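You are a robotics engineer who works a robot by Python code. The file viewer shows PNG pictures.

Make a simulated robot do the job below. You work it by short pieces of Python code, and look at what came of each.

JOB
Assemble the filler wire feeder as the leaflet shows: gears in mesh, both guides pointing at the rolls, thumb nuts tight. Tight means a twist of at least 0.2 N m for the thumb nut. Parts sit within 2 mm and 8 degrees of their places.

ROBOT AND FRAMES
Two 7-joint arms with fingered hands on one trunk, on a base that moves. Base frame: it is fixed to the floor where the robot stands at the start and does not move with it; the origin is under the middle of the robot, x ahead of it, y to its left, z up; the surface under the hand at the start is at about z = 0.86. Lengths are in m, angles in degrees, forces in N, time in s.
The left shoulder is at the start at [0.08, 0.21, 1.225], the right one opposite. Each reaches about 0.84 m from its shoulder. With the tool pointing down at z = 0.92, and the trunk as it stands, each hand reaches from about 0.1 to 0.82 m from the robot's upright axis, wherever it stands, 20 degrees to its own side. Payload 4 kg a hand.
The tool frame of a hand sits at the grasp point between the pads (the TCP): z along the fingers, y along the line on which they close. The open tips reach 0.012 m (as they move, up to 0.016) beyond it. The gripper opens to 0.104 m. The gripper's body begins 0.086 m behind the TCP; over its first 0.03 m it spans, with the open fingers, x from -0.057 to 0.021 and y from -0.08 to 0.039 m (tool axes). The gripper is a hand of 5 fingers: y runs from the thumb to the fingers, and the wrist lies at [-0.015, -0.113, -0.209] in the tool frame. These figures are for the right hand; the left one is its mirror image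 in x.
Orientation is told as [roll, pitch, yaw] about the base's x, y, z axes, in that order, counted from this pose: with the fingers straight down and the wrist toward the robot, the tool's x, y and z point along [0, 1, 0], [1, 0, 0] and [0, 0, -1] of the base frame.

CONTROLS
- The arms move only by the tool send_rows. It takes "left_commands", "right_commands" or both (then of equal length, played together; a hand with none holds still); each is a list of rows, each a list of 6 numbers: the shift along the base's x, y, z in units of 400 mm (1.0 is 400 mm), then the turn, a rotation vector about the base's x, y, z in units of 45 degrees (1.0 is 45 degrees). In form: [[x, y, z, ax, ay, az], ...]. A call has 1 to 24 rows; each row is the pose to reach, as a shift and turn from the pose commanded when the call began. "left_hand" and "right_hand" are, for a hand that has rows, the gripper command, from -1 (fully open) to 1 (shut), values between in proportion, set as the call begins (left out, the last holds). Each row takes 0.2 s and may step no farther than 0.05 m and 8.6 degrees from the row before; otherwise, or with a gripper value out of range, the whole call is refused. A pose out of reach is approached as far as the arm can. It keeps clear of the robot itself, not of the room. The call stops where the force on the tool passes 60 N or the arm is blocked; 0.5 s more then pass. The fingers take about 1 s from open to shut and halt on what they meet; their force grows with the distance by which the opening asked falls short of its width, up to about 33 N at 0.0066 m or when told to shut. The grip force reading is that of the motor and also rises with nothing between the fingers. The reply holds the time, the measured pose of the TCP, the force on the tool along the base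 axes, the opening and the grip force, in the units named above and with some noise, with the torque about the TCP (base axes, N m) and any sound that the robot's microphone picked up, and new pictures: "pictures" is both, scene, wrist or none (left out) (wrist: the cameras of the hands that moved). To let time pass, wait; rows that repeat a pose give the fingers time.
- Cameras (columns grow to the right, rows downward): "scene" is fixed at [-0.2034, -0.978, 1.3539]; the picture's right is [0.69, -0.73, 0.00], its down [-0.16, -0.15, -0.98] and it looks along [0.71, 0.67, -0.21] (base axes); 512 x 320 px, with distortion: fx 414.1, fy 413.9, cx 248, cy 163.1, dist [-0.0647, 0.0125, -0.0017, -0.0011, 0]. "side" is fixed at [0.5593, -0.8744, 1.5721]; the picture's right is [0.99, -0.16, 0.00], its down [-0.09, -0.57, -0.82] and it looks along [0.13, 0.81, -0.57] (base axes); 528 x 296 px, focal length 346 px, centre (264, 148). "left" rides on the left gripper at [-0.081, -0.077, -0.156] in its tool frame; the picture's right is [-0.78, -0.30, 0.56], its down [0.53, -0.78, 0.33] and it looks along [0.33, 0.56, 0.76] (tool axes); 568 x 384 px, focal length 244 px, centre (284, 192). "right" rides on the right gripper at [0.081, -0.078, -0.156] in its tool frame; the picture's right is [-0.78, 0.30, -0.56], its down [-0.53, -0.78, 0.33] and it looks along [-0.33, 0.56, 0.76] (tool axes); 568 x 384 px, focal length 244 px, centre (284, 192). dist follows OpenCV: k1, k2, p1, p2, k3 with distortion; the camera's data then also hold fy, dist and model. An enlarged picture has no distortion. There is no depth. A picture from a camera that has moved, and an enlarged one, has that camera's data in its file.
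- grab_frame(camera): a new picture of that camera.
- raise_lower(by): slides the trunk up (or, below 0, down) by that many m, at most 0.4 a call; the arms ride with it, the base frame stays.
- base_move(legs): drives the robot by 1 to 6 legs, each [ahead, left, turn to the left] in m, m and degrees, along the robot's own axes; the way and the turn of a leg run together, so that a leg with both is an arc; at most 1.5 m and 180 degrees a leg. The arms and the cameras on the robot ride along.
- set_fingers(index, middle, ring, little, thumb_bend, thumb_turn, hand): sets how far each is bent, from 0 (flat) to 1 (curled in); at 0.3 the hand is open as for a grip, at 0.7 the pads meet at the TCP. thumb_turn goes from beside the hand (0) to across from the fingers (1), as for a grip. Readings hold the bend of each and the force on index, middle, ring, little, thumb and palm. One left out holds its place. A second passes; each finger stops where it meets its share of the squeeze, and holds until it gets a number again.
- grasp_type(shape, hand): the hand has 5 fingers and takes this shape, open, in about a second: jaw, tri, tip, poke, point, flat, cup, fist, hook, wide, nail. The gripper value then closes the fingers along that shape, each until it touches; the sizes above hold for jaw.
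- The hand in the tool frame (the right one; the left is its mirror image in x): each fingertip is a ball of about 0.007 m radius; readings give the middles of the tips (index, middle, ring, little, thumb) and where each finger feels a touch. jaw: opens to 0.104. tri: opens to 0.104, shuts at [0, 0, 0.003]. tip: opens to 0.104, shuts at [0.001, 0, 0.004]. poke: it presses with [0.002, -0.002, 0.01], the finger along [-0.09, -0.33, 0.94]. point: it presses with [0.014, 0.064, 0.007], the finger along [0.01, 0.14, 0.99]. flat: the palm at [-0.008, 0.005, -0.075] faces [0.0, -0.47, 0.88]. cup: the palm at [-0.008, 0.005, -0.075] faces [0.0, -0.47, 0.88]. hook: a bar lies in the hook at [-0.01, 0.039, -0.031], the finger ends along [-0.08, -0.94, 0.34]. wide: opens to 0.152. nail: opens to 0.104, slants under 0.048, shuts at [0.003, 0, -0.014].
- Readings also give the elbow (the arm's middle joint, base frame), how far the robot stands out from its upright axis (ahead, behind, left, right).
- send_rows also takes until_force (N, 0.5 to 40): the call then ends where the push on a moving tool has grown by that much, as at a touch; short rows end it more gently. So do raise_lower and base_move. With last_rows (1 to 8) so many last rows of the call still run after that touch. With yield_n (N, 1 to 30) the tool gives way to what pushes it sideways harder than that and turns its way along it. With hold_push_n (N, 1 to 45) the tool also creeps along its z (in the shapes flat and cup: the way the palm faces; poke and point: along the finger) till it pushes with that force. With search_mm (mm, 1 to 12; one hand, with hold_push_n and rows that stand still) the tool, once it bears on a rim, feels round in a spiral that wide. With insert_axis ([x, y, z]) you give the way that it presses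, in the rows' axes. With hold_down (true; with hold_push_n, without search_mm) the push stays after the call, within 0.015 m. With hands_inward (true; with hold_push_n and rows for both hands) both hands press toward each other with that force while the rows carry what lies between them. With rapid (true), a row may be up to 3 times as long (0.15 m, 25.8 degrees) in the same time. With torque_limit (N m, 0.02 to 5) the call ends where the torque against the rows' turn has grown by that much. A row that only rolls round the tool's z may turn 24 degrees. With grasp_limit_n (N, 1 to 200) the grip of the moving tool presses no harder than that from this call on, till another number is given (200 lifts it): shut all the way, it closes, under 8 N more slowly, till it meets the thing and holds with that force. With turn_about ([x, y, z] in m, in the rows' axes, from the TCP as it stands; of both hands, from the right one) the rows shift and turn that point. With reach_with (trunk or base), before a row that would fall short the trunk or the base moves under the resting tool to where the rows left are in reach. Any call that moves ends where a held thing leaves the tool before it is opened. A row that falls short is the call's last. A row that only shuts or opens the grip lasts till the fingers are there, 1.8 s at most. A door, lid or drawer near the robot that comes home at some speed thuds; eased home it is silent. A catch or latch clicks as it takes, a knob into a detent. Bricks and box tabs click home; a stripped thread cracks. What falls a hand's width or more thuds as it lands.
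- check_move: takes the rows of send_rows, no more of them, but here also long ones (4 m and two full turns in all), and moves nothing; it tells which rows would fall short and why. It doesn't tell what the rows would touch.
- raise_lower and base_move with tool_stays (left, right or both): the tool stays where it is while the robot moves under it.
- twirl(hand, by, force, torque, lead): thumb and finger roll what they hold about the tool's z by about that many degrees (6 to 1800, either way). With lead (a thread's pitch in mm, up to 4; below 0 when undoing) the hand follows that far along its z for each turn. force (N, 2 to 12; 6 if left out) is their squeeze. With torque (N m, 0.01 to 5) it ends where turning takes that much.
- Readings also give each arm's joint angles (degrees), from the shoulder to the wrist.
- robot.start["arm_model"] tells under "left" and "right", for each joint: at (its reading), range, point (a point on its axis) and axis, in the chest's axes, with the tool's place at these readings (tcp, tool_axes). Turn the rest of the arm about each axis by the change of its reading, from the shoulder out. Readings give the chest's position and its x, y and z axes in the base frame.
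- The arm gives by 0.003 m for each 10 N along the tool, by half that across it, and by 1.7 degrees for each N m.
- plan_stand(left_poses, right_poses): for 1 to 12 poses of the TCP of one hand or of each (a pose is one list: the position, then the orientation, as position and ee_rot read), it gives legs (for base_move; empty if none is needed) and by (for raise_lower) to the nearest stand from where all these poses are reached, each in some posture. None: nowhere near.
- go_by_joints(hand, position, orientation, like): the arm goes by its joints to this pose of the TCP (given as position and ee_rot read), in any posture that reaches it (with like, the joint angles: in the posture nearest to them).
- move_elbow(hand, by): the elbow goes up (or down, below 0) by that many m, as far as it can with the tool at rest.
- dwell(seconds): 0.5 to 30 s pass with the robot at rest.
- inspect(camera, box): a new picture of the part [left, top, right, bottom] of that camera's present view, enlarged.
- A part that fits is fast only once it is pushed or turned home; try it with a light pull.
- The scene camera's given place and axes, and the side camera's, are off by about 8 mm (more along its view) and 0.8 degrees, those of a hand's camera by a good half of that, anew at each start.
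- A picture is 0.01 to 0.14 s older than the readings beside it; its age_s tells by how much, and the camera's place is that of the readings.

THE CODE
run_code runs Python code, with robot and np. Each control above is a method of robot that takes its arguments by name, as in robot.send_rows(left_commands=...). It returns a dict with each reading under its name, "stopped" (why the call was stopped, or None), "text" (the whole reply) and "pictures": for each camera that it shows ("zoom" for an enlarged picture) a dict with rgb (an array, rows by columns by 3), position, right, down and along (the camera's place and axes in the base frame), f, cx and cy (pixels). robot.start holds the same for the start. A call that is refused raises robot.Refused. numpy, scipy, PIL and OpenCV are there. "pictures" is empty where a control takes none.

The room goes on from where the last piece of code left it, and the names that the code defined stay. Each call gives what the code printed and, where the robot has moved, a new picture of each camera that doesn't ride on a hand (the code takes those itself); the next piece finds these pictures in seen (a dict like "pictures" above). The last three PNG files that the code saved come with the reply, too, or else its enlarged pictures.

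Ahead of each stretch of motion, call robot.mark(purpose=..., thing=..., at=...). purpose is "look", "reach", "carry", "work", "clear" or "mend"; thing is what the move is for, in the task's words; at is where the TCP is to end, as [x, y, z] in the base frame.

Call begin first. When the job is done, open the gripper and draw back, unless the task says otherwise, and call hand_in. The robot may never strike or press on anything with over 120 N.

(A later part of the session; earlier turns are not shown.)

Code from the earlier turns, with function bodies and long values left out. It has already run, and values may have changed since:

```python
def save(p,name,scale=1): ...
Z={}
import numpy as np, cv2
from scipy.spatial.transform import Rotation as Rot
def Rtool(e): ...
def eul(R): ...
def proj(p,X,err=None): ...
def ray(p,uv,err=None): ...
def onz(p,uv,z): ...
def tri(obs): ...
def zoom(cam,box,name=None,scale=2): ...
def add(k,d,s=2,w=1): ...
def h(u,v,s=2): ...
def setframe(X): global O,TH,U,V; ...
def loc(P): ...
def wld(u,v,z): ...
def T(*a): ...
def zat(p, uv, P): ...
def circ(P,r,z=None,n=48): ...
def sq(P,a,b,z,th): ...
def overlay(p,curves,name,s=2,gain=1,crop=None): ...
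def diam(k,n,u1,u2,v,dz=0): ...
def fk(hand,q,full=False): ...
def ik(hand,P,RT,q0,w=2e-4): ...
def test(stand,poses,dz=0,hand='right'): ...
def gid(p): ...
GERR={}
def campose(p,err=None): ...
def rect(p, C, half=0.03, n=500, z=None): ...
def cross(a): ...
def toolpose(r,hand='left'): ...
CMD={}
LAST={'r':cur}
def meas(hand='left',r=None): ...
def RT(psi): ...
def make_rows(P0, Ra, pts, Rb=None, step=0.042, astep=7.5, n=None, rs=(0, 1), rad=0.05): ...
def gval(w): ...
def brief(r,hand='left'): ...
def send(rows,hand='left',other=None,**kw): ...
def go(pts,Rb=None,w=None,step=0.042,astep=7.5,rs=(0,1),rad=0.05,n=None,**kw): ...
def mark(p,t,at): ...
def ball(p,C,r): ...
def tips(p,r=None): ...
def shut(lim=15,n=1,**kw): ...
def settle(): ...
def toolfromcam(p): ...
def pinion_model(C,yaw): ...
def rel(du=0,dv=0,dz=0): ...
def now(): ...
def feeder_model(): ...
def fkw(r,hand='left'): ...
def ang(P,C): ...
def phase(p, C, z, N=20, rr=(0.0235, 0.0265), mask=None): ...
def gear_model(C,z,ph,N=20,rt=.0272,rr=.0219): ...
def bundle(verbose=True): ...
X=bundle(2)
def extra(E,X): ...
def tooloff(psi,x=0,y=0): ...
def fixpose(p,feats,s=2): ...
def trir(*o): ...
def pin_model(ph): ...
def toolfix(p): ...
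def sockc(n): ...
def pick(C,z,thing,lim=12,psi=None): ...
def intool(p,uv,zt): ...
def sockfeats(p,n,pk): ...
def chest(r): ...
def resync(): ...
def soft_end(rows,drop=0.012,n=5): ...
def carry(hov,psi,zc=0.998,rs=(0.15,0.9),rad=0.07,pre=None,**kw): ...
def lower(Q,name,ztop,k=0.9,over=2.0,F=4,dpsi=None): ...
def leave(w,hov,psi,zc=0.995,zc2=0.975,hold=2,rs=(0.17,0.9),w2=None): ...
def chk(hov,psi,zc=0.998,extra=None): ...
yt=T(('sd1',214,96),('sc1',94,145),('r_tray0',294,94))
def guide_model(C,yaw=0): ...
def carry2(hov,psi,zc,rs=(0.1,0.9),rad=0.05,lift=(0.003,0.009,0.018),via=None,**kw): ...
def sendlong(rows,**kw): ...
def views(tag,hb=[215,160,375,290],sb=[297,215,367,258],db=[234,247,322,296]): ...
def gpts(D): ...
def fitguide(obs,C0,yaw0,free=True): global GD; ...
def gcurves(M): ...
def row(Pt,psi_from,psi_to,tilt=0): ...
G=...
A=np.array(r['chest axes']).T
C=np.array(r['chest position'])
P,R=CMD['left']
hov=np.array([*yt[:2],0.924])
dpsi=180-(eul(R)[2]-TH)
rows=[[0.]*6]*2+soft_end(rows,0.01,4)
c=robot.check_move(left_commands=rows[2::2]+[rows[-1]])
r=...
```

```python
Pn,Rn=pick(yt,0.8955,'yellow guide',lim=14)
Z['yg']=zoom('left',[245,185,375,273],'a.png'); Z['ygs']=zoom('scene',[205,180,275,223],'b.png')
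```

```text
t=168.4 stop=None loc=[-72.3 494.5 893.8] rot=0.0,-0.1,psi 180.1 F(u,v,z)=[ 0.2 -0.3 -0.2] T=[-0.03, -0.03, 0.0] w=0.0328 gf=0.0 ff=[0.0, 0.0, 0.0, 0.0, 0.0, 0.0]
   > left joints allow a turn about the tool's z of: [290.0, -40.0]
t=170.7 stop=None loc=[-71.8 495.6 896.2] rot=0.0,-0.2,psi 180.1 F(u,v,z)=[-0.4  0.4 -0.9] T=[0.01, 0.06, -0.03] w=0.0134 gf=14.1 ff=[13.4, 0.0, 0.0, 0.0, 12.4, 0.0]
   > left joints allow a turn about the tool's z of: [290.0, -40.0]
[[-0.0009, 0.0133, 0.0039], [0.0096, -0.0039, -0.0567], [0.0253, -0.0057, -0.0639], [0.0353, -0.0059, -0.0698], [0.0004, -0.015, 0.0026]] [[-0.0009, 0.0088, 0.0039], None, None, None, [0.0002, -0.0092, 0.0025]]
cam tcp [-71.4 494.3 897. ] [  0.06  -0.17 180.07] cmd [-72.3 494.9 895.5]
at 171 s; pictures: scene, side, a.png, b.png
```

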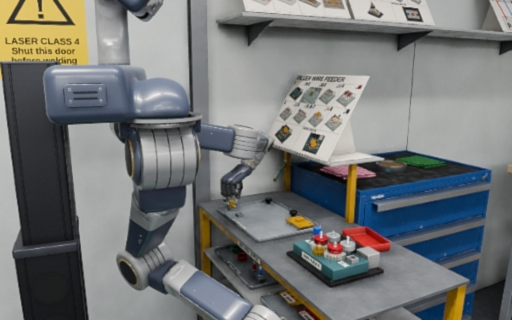

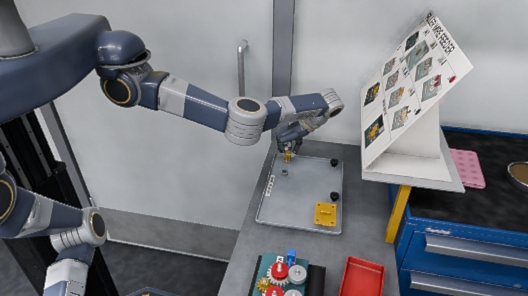

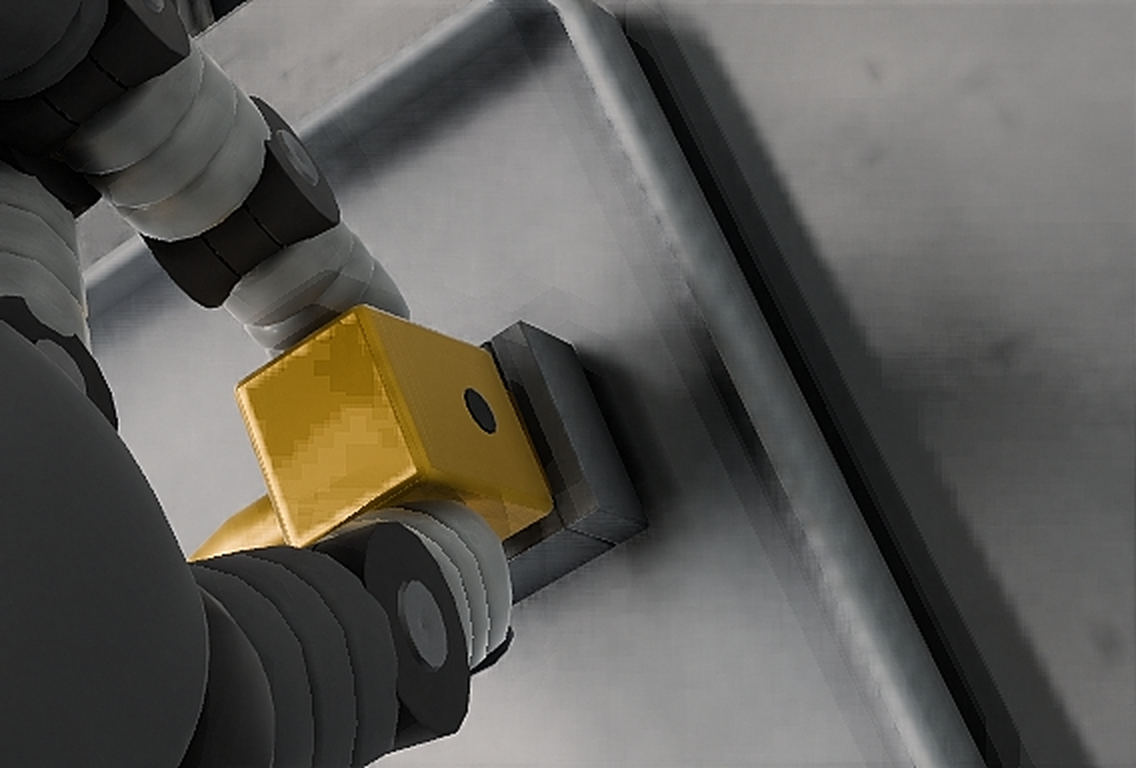

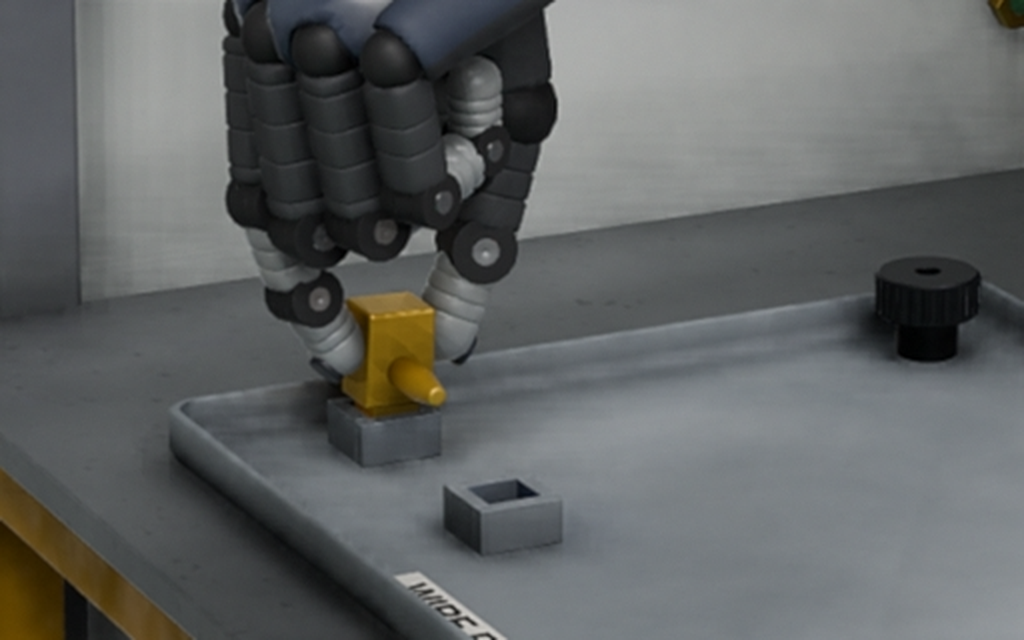

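```python
Qt=intool(Z['yg'],(327,428),-0.0035); print(Qt*1000)
hov=np.array([*X['sOUT'][:2],0.9475])-tooloff(0,Qt[0]*1e3,Qt[1]*1e3)
P,R=CMD['left']; lift=(0.003,0.009,0.018); dpsi=-((eul(R)[2]-TH)%360)
print(dpsi)
rows=make_rows(P+[0,0,.018],R,[[P[0],P[1],0.955],wld(-.06,.2,0.998),[hov[0],hov[1],0.998],hov+[0,0,.01]],(0,0,dpsi),rs=(0.03,0.85),rad=0.045,astep=8.3)
rows=[[0,0,l/0.4,0,0,0] for l in lift]+[list(map(float,np.array(x)+[0,0,.018/0.4,0,0,0])) for x in rows]
rows=soft_end(rows,0.01,5); print(len(rows))
c=robot.check_move(left_commands=rows[::2]+[rows[-1]]); print(c['text'].split('\n')[0])
if c['text'].startswith('every'):
    mark('carry','yellow guide',[*hov[:2],0.931])
    r=sendlong(rows); Pn,Rn=now(); print(r['left_fingertips'],r['left_joint angles'],loc(r['left_elbow']))
    views('o1',[215,160,375,290],[312,230,382,273],[240,247,328,296])
```

```text
[-0.8877 -0.8932 -3.5   ]
-180.0
35
every row is in reach
t=177.0 stop=None loc=[-27.5  55.6 995. ] rot=-0.3,0.1,psi 22.3 F(u,v,z)=[ 0.2  0.5 -0.7] T=[0.02, 0.04, 0.03] w=0.0134 gf=14.1 ff=[13.2, 0.0, 0.0, 0.0, 13.2, 0.0]
   > left joints allow a turn about the tool's z of: [100.0, -130.0]
t=179.4 stop=None loc=[  0.7 -71.5 947.3] rot=0.1,0.0,psi 0.3 F(u,v,z)=[ 0.4 -0.1 -0.7] T=[-0.01, -0.01, -0.01] w=0.0135 gf=14.1 ff=[13.2, 0.0, 0.1, 0.0, 13.1, 0.0]
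   > left joints allow a turn about the tool's z of: [130.0, -70.0]
cam tcp [  1.  -71.4 947.7] [ 0.12 -0.06  0.37] cmd [  1.  -73.1 947.5]
[[-0.0009, 0.0133, 0.0039], [0.0095, -0.0033, -0.0588], [0.025, -0.0035, -0.0663], [0.037, -0.0055, -0.071], [0.0001, -0.014, 0.0033]] [-66.4, 55.3, 47.1, 71.4, -53.9, -76.0, 21.9] [-0.3715  0.0385  1.0389]
at 179 s; pictures: scene, side, a.png, b.png, c.png
```

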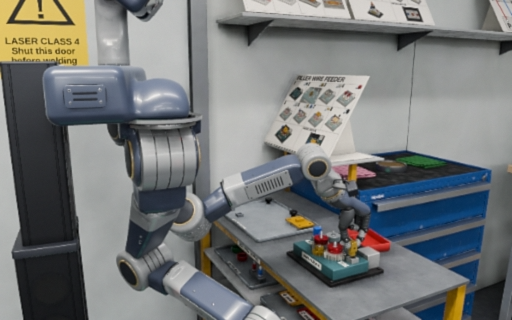

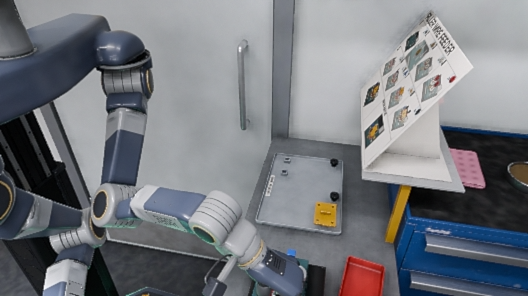

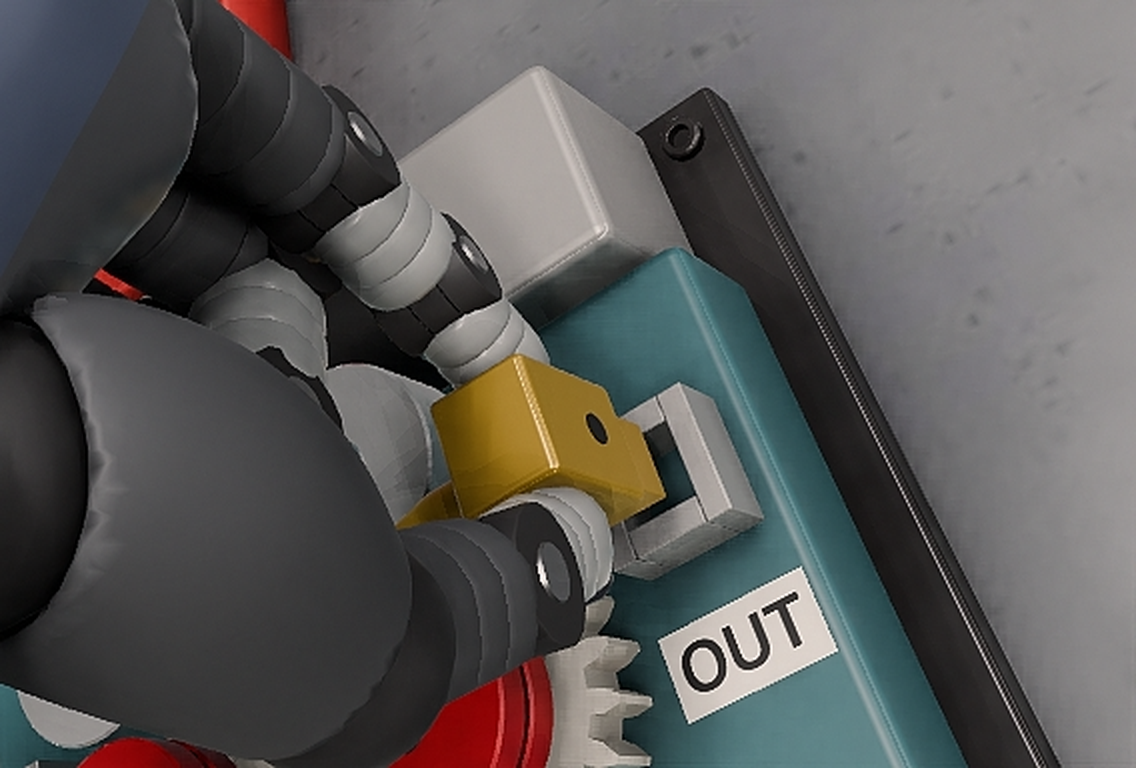

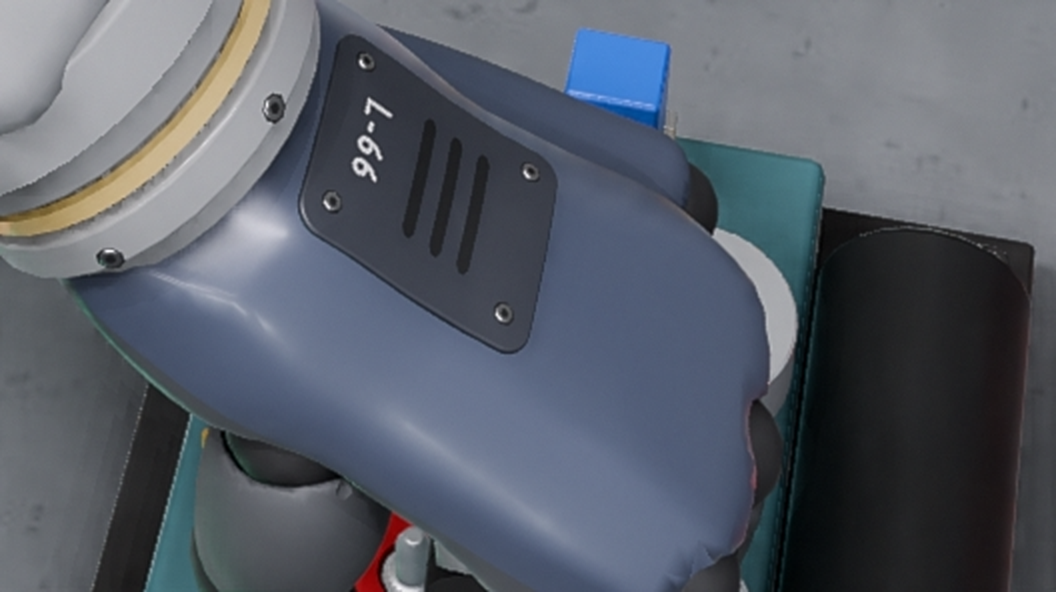

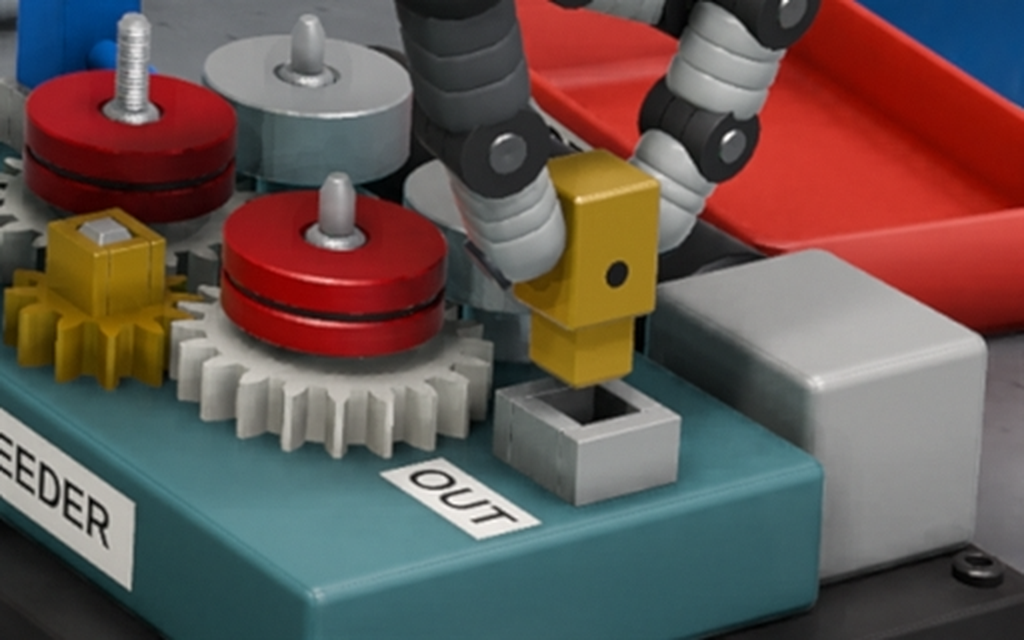

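```python
fixpose(Z['o1'],sockfeats(Z['o1'],'sOUT',[(680,383),(733,505),(637,559)]))
obs=[(Z['o1'],dict(tpp=(430,407),tpm=(517,353),tmm=(557,468),epm=(640,424),emm=(666,497),bpm=(604,387))),
     (Z['o1s'],dict(tpp=(597,148),tpm=(659,180),tmm=(580,201),bmm=(571,331),bpm=(655,308),bmp=(515,299),emm=(578,388),epm=(631,373),emp=(530,362)))]
M,Rg=fitguide(obs,Pn+[0,0,.004],0); print(loc(X['sOUT'])*1000)
for k,nm in(('o1','a'),('o1s','c')): overlay(Z[k],gcurves(M)[:3]+feeder_model(),nm+'.png')
```

```text
pose fix [-4.1 -1.8  6.6] [-0.07 -0.03  0.15] res [ 3.5 -2.8  3.6 -1.2 -7.3  4.1]
top [  0.2568 -69.9203 950.1953] end [  0.7007 -70.7572 915.4057] rot [-1.3767 -0.7333 -0.2054] dims [17.2333 15.5221 23.1879 11.6332 11.6146 29.3058 14.2122] rms 1.347218012332435
[  0.0701 -73.9828 910.8748]
at 179 s; pictures: a.png, c.png
```

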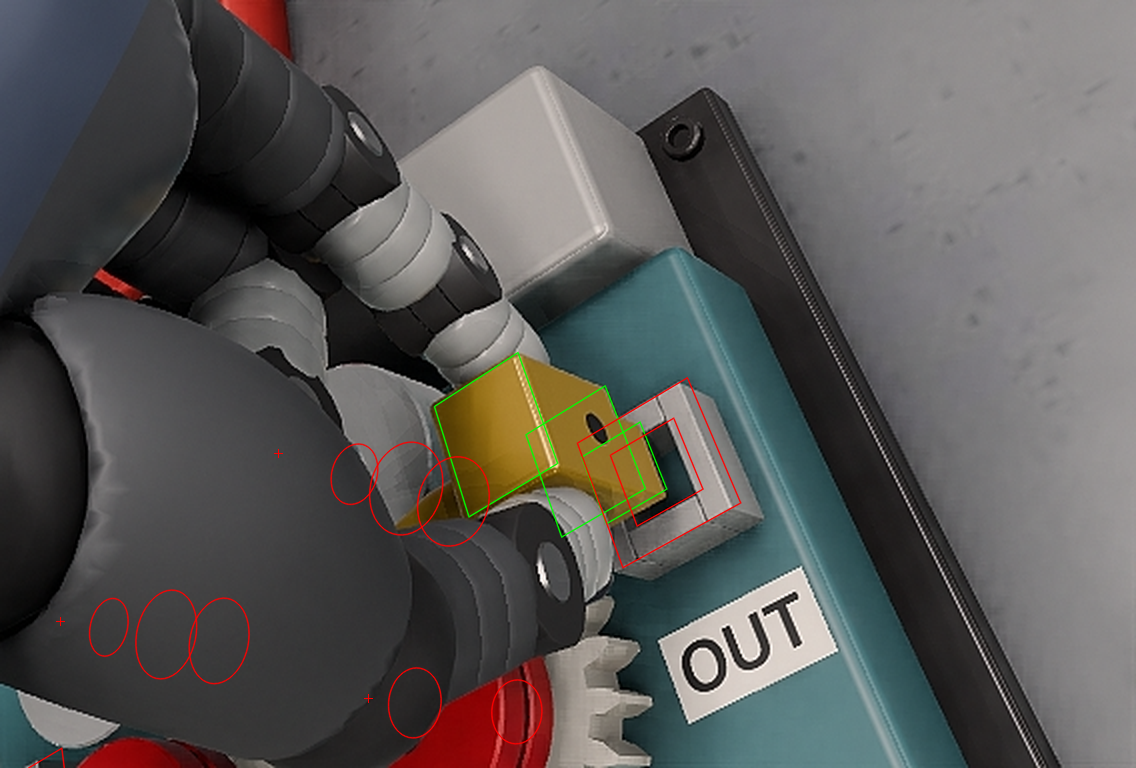

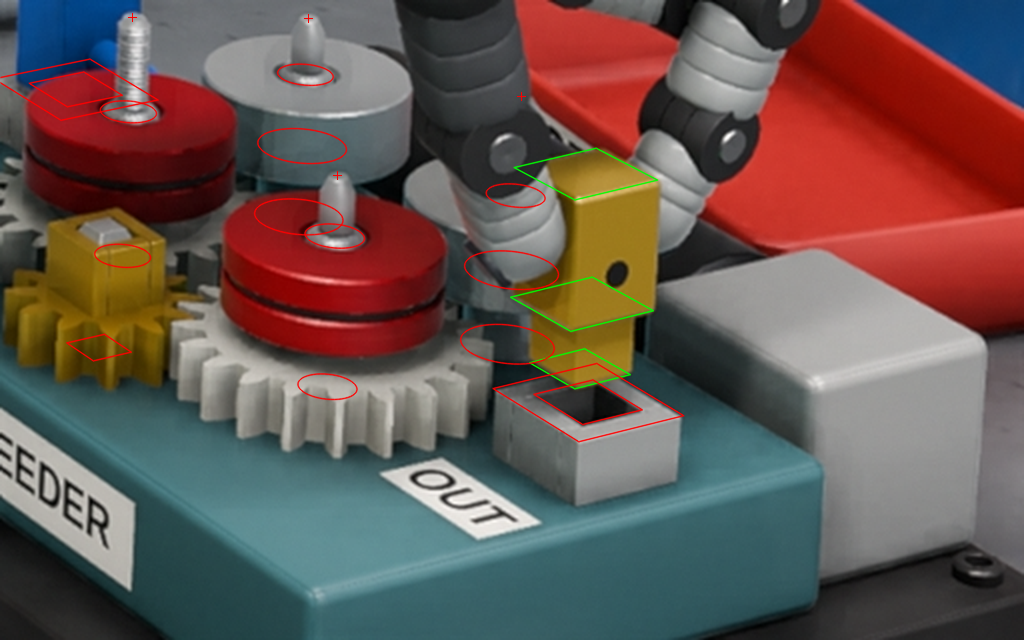

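```python
Z['o1z']=zoom('left',[265,198,360,262],'a.png')
Z['o1sz']=zoom('scene',[330,238,370,268],'b.png')
```

```text
at 179 s; pictures: a.png, b.png
```

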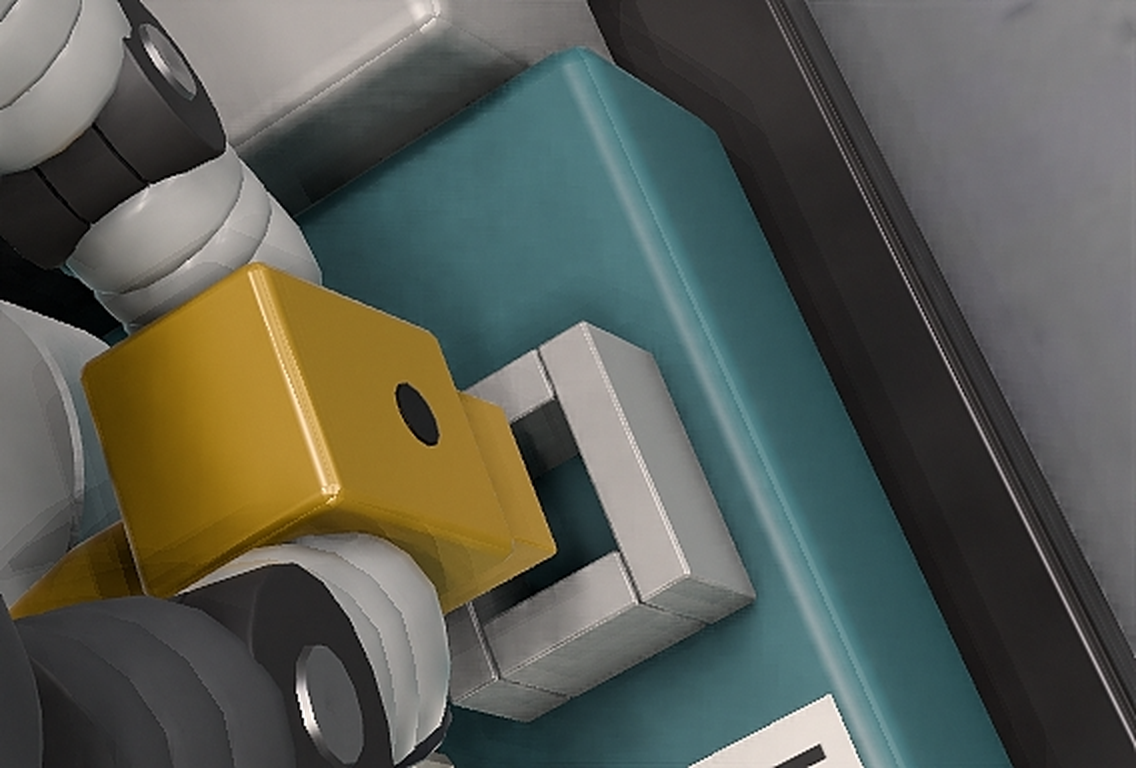

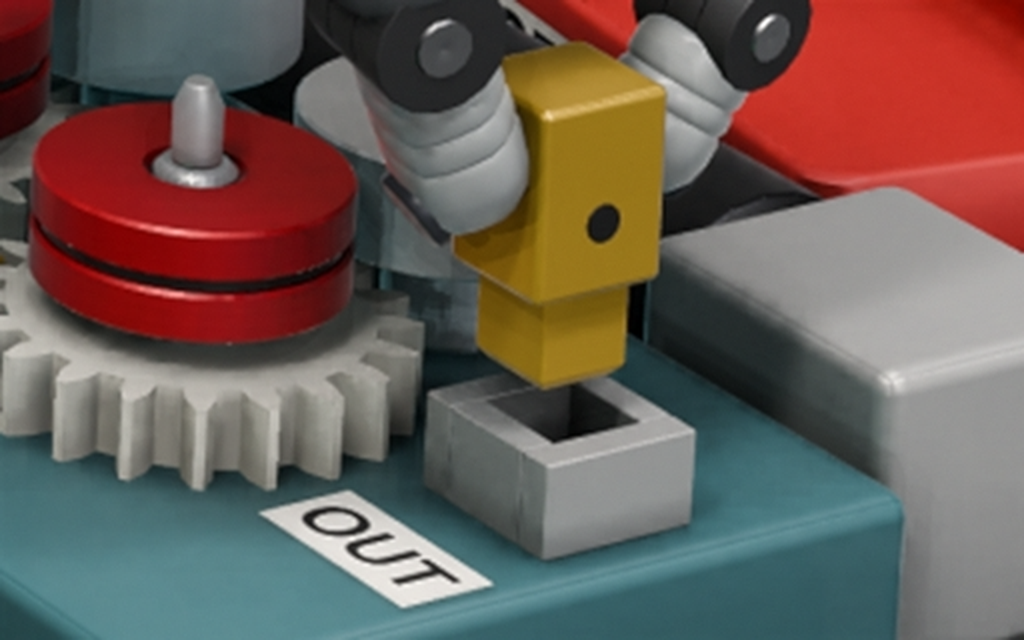

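```python
GERR.pop(gid(Z['o1']),None)
Si=sq(X['sOUT'],.0125,.0125,X['sOUT'][2],TH)[:4]; So=sq(X['sOUT'],.0216,.0216,X['sOUT'][2],TH)[:4]
# order: pp, pm, mm, mp
fixpose(Z['o1z'],[(So[1],(584,321)),(So[2],(688,574)),(So[3],(451,705)),(Si[1],(555,398)),(Si[2],(619,550)),(Si[3],(483,626))])
obs=[(Z['o1z'],dict(tpp=(79,367),tpm=(255,260),tmm=(333,494),epm=(503,405),emm=(557,553),bpm=(434,330),bmm=(514,552))),
     (Z['o1sz'],dict(tpp=(576,40),tpm=(666,88),tmm=(547,118),bmm=(536,307),bpm=(659,276),bmp=(454,256),emm=(544,390),epm=(624,368),emp=(477,347)))]
M,Rg=fitguide(obs,Pn+[0,0,.004],0); print(loc(X['sOUT'])*1000)
for k,nm in(('o1z','a'),('o1sz','c')): overlay(Z[k],gcurves(M)[:3]+feeder_model(),nm+'.png')
print(loc(toolfix(Z['o1z'])[0])*1000,loc(CMD['left'][0])*1000)
```

```text
pose fix [-1.9 -0.8  1.2] [-0.03  0.01  0.04] res [-0.  -0.6  1.7  0.8  0.3  0.9  0.7  1.  -1.2 -1.1 -1.5 -1. ]
top [ -0.7312 -71.9851 951.0295] end [ -0.2716 -72.2356 916.4181] rot [-0.4073 -0.7647 -1.1078] dims [17.1819 15.3504 23.2207 11.8661 11.3947 29.3058 14.2122] rms 0.7112996506823637
[  0.0701 -73.9828 910.8748]
[ -0.866  -72.2439 948.8935] [  0.9633 -73.0951 947.5   ]
at 179 s; pictures: a.png, c.png
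```

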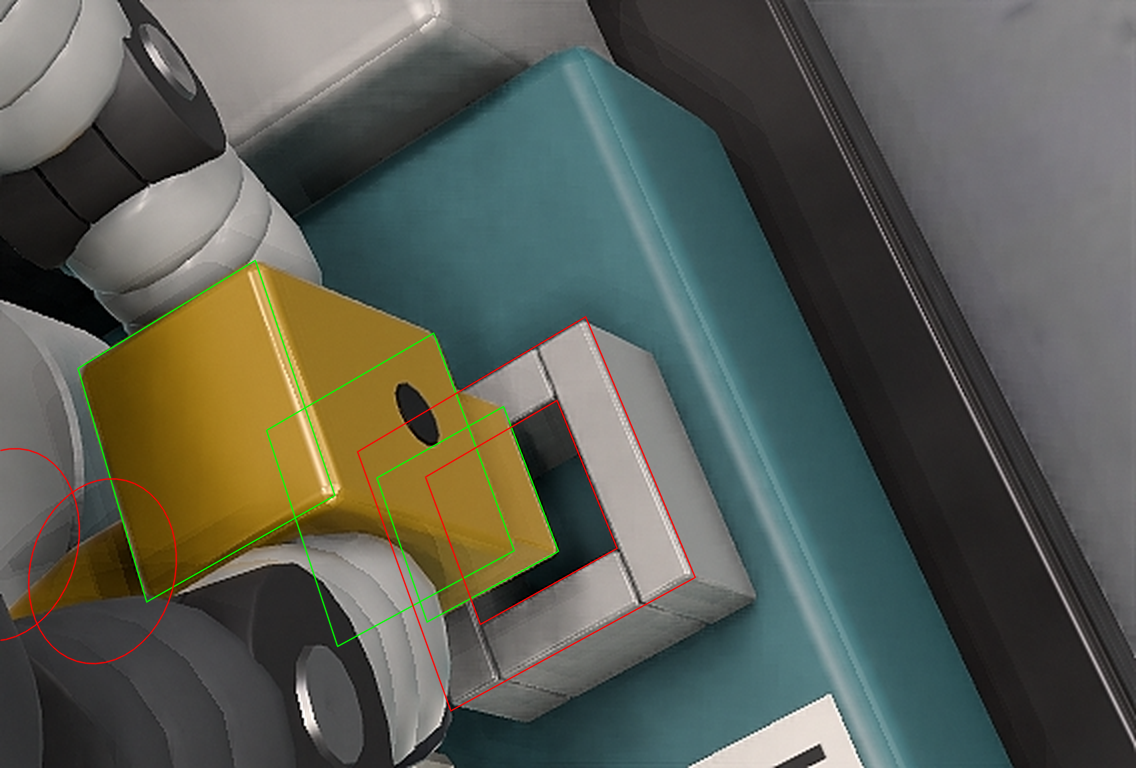

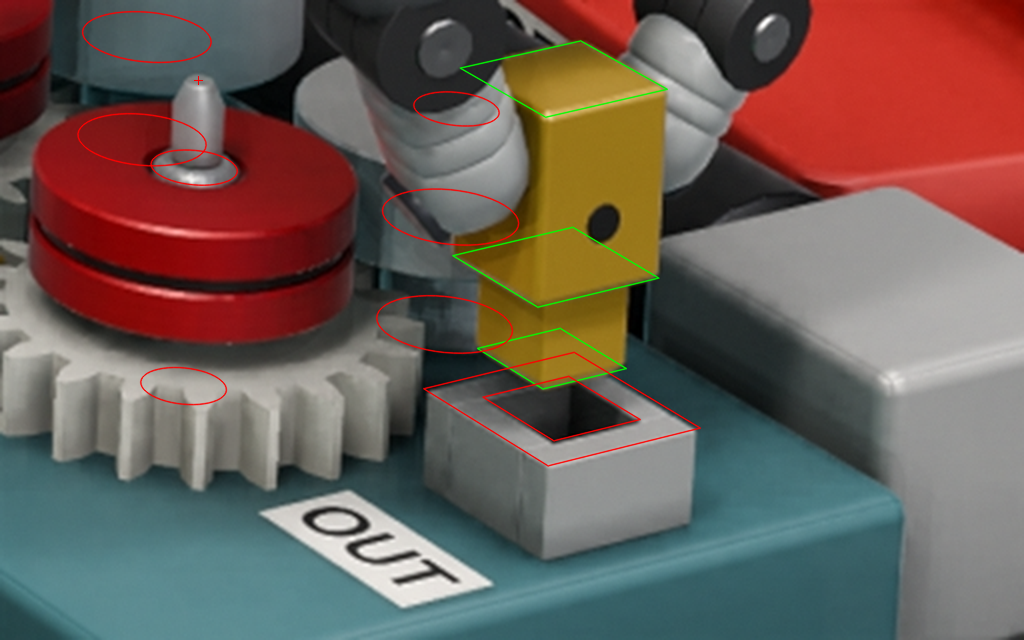

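```python
r=go([rel(0.3,-1.2,-2.0),rel(0.3,-1.2,-19.5)],RT(0.8),rs=(0,0.15),step=0.0025,rad=0.001,until_force=3.5); now()
Z['o2']=zoom('left',[265,198,360,262],'a.png'); Z['o2s']=zoom('scene',[330,238,370,268],'b.png')
```

```text
t=182.0 stop=stopped in row 10 (left hand): the force on the tool changed by as much as was asked; the commanded pose now lies on the row's line, as far along as the tool got loc=[  0.9 -72.2 929.9] rot=0.2,0.0,psi 0.8 F(u,v,z)=[2.4 0.2 0.7] T=[-0.01, -0.06, -0.01] w=0.0135 gf=14.5 ff=[15.5, 0.1, 0.1, 0.0, 12.7, 0.1]
   > left joints allow a turn about the tool's z of: [130.0, -70.0]
   > stopped in row 10 (left hand): the force on the tool changed by as much as was asked; the commanded pose now lies on the row's line, as far along as the tool got
cam tcp [  1.  -72.4 930.2] [0.16 0.01 0.9 ] cmd [  0.9 -72.2 929.9]
at 182 s; pictures: scene, side, a.png, b.png
```

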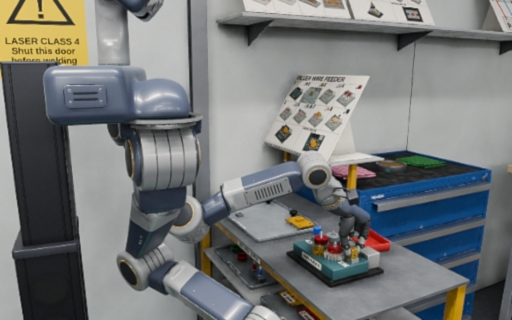

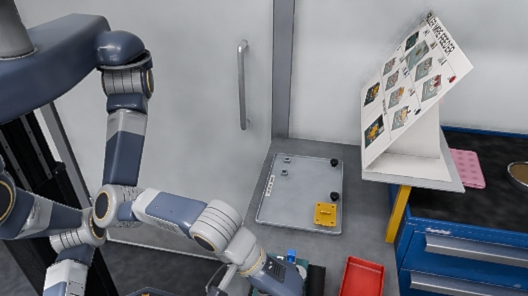

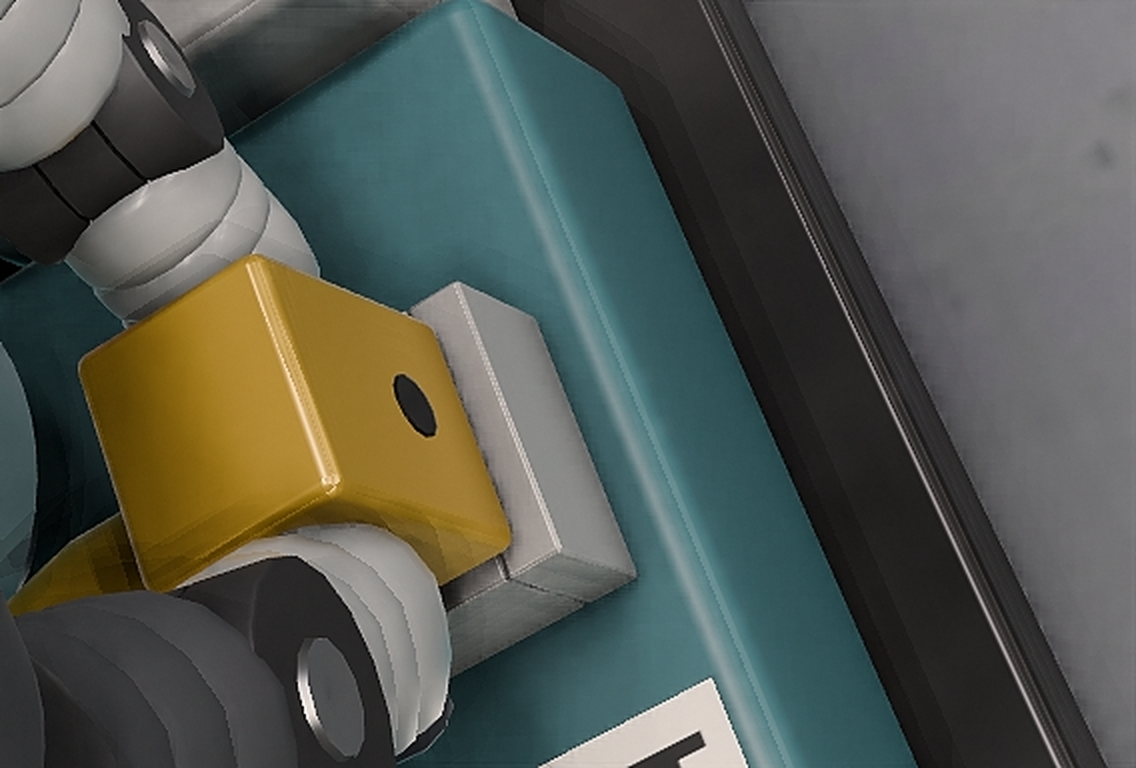

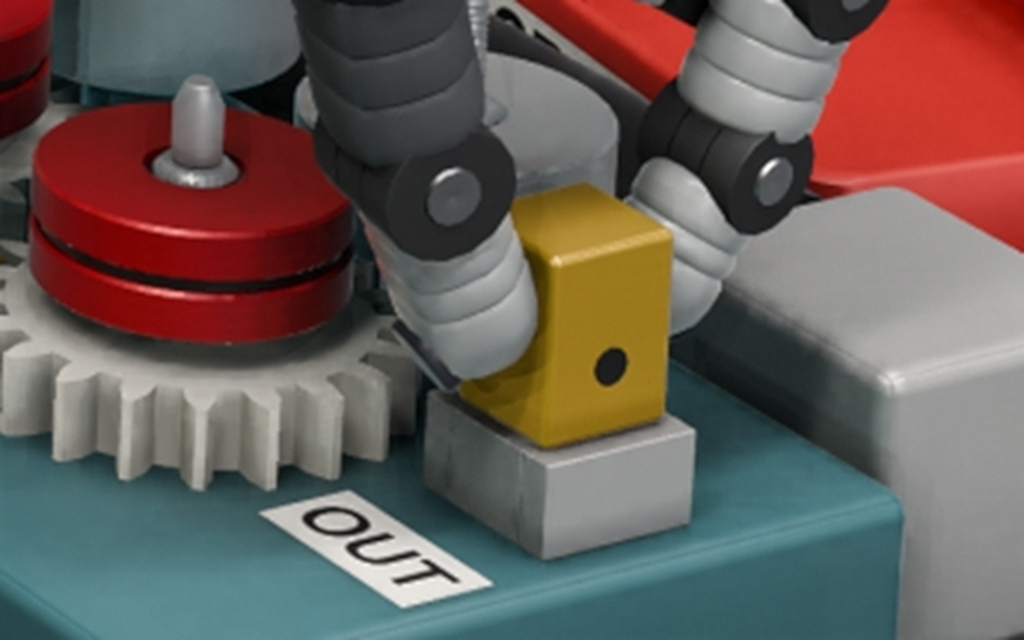

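```python
resync()
Cc=(X['c1']+X['c2']+X['c3']+X['c4'])/4
cy=np.degrees(np.arctan2(*(loc(X['c2'])+loc(X['c4'])-loc(X['c1'])-loc(X['c3']))[[1,0]])); cy2=np.degrees(np.arctan2(*(loc(X['c1'])+loc(X['c2'])-loc(X['c3'])-loc(X['c4']))[[1,0]]))-90
print(loc(Cc)*1000,cy,cy2)
hov=np.array([*Cc[:2],0.912]); P=CMD['left'][0]
mark('reach','cover',hov)
rows=[[0.]*6]*2+soft_end(make_rows(*CMD['left'],[[P[0],P[1],0.99],wld(.035,.12,0.985),[hov[0],hov[1],0.95],hov+[0,0,.01]],RT(0.6),rad=0.045),0.01,4)
r=sendlong(rows,left_hand=gval(0.039)); Pn,Rn=now(); print(r['left_fingertips'],r['left_joint angles'],loc(r['left_elbow']))
def cover_model(C,yaw,R=None):
    return [sq(C,.058,.083,C[2],TH+yaw),sq(C,.026,.011,C[2],TH+yaw),sq(C,.026,.011,C[2]+.012,TH+yaw)]+[circ(p,.0036) for p in sq(C,.039,.06,C[2],TH+yaw)[:4]]
Z['cv']=zoom('left',[225,150,415,290]); overlay(Z['cv'],tips(Z['cv'])+cover_model(Cc,.6),'a.png')
Z['cvs']=zoom('scene',[268,198,338,241]); overlay(Z['cvs'],cover_model(Cc,.6),'b.png')
zoom('scene',[297,222,377,272],'c.png');
```

```text
[ 68.7153 268.3085 875.9126] 0.6251038521734922 0.6211119747724041
t=186.9 stop=None loc=[ 69.6 267.2 911.9] rot=-0.1,-0.1,psi 0.8 F(u,v,z)=[-0.2 -0.2  0.3] T=[0.02, 0.0, 0.03] w=0.0396 gf=0.1 ff=[0.0, 0.0, 0.1, 0.0, 0.0, 0.0]
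   > left joints allow a turn about the tool's z of: [120.0, -130.0]
cam tcp [ 68.7 267.8 911.8] [-0.17 -0.12  0.73] cmd [ 68.7 268.3 912. ]
[[0.0005, 0.0274, 0.0034], [0.0094, -0.0038, -0.047], [0.0251, -0.0067, -0.055], [0.036, -0.0092, -0.062], [0.0009, -0.0276, 0.0021]] [-32.6, 47.7, 61.3, 87.2, -24.6, -76.3, -29.7] [-0.2781  0.1224  1.01  ]
at 187 s; pictures: scene, side, a.png, b.png, c.png
```

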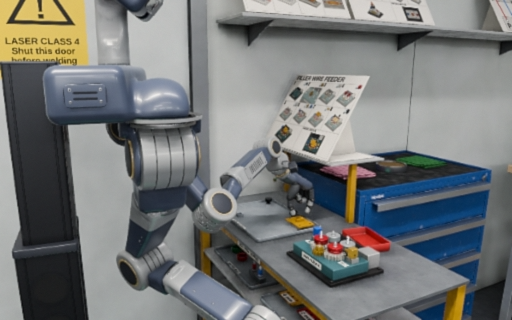

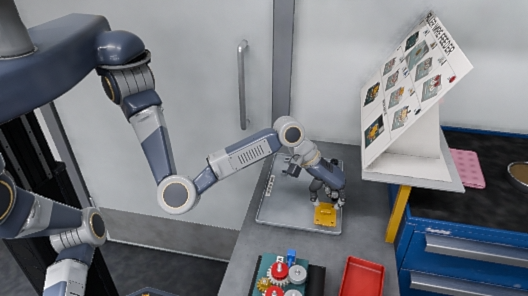

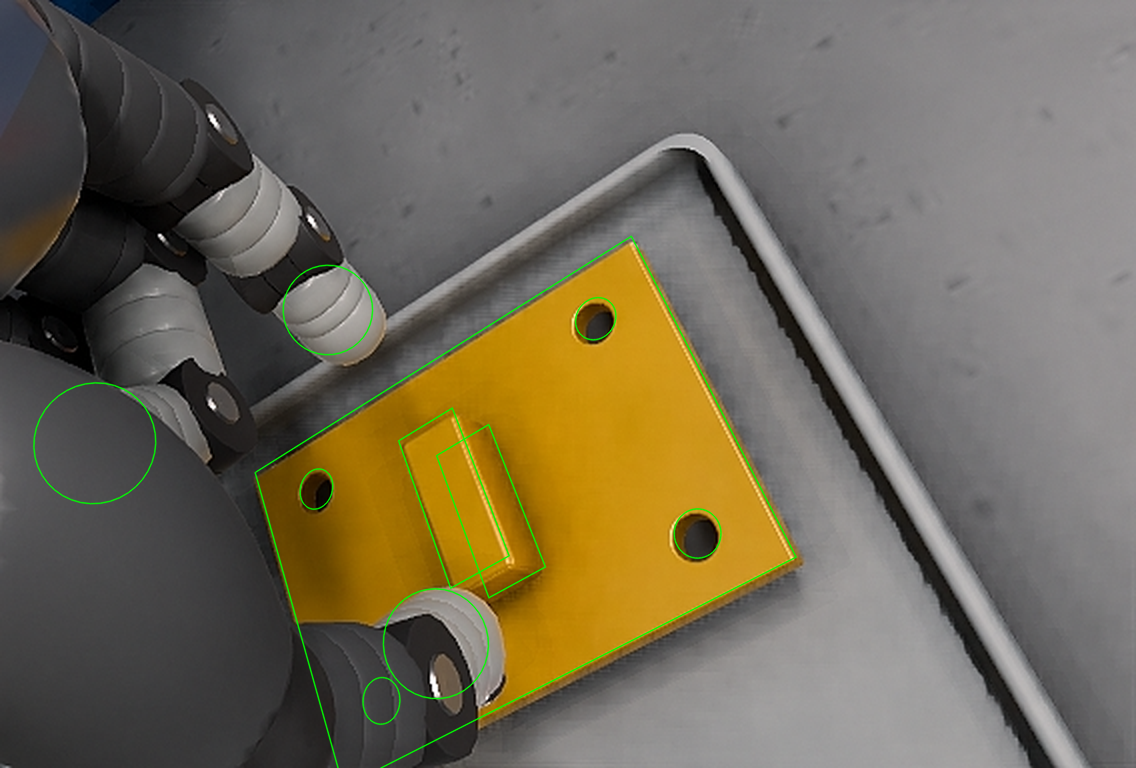

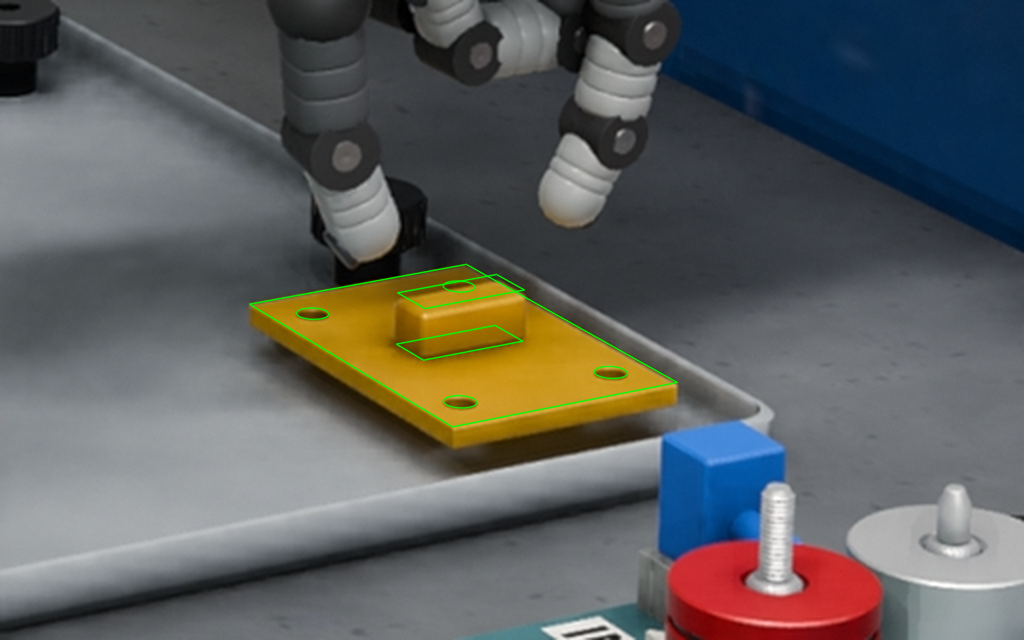

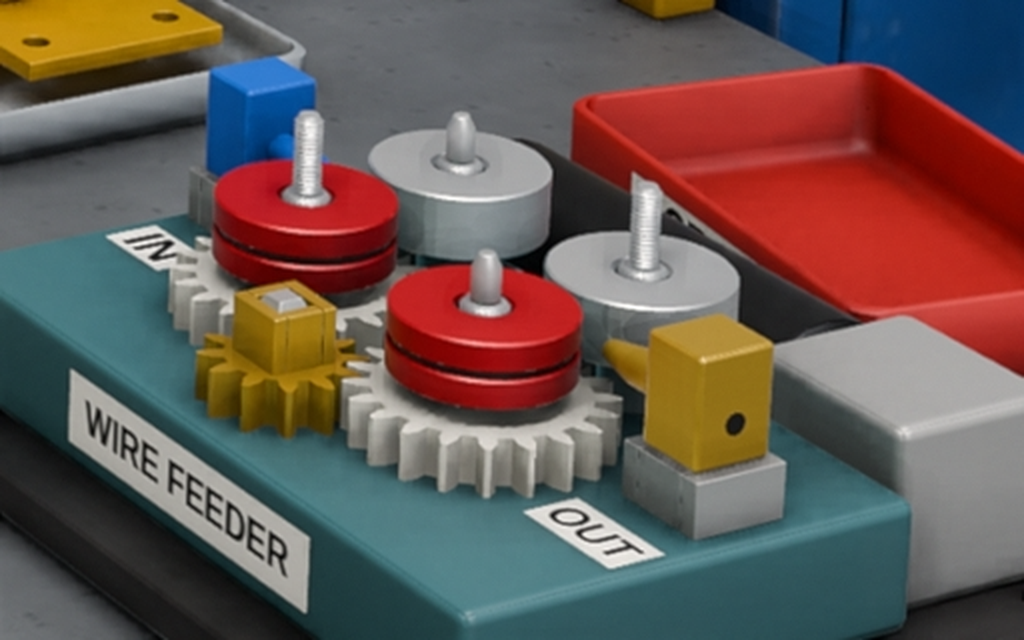

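```python
G=np.array([*Cc[:2],0.8880])+0.0005*V-0.0003*U
mark('reach','cover',G)
r=go([G],step=0.005,until_force=2.5); now(); print(r['left_touch'] if 'left_touch' in r else None)
Z['cv2']=zoom('scene',[275,200,325,235],'b.png')
```

```text
t=189.6 stop=stopped in row 7 (left hand): the force on the tool changed by as much as was asked; the commanded pose now lies on the row's line, as far along as the tool got loc=[ 68.8 268.3 889.9] rot=-0.1,-0.2,psi 0.8 F(u,v,z)=[ 0.  -0.1  0.9] T=[-0.04, -0.05, -0.01] w=0.0396 gf=0.0 ff=[1.3, 0.0, 0.0, 0.0, 0.0, 0.0]
   > left joints allow a turn about the tool's z of: [120.0, -130.0]
   > stopped in row 7 (left hand): the force on the tool changed by as much as was asked; the commanded pose now lies on the row's line, as far along as the tool got
cam tcp [ 68.  268.  889.3] [-0.09 -0.27  0.74] cmd [ 68.8 268.3 889.9]
[[-0.0032, 0.0292, 0.0123], None, None, None, None]
at 190 s; pictures: scene, side, b.png
```

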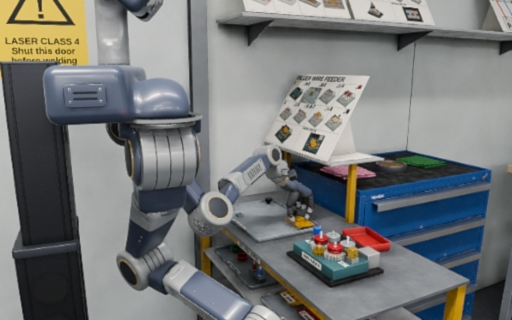

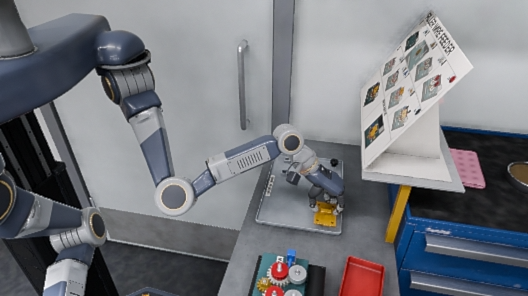

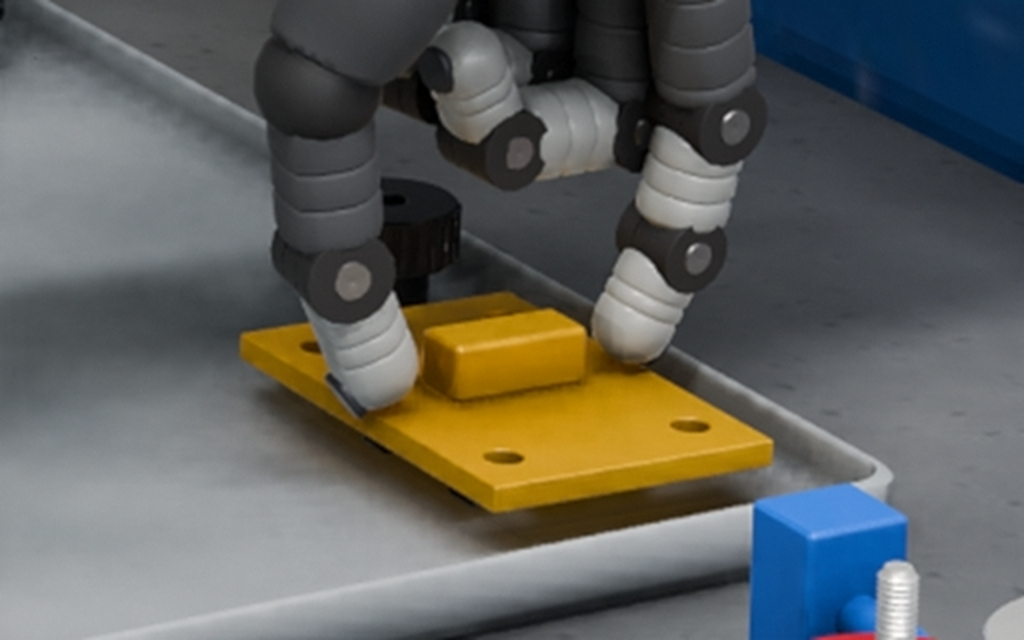

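```python
r=send([[0.]*6]*5,left_hand=1.0,grasp_limit_n=16); print(r['left_fingertips'],r.get('left_touch')); now()
Z['cv3']=zoom('left',[225,150,415,290],'a.png'); Z['cv3s']=zoom('scene',[275,200,325,235]); overlay(Z['cv3s'],cover_model(Cc,.6)[:1],'b.png')
```

```text
t=191.3 stop=None loc=[ 69.  268.2 890.1] rot=-0.2,-0.4,psi 0.7 F(u,v,z)=[0.6 0.  2.2] T=[-0.06, -0.04, -0.03] w=0.0207 gf=15.7 ff=[18.2, 0.0, 0.1, 0.0, 16.3, 0.1]
   > left joints allow a turn about the tool's z of: [120.0, -130.0]
[[-0.0001, 0.0179, 0.0037], [0.0088, -0.0035, -0.0546], [0.0235, -0.0082, -0.0616], [0.0358, -0.0068, -0.0679], [0.0001, -0.0189, 0.0028]] [[-0.0004, 0.0154, 0.0053], None, None, None, [0.0002, -0.0142, 0.0033]]
cam tcp [ 68.2 268.  889.6] [-0.11 -0.31  0.72] cmd [ 68.8 268.3 889.9]
at 191 s; pictures: scene, side, a.png, b.png
```

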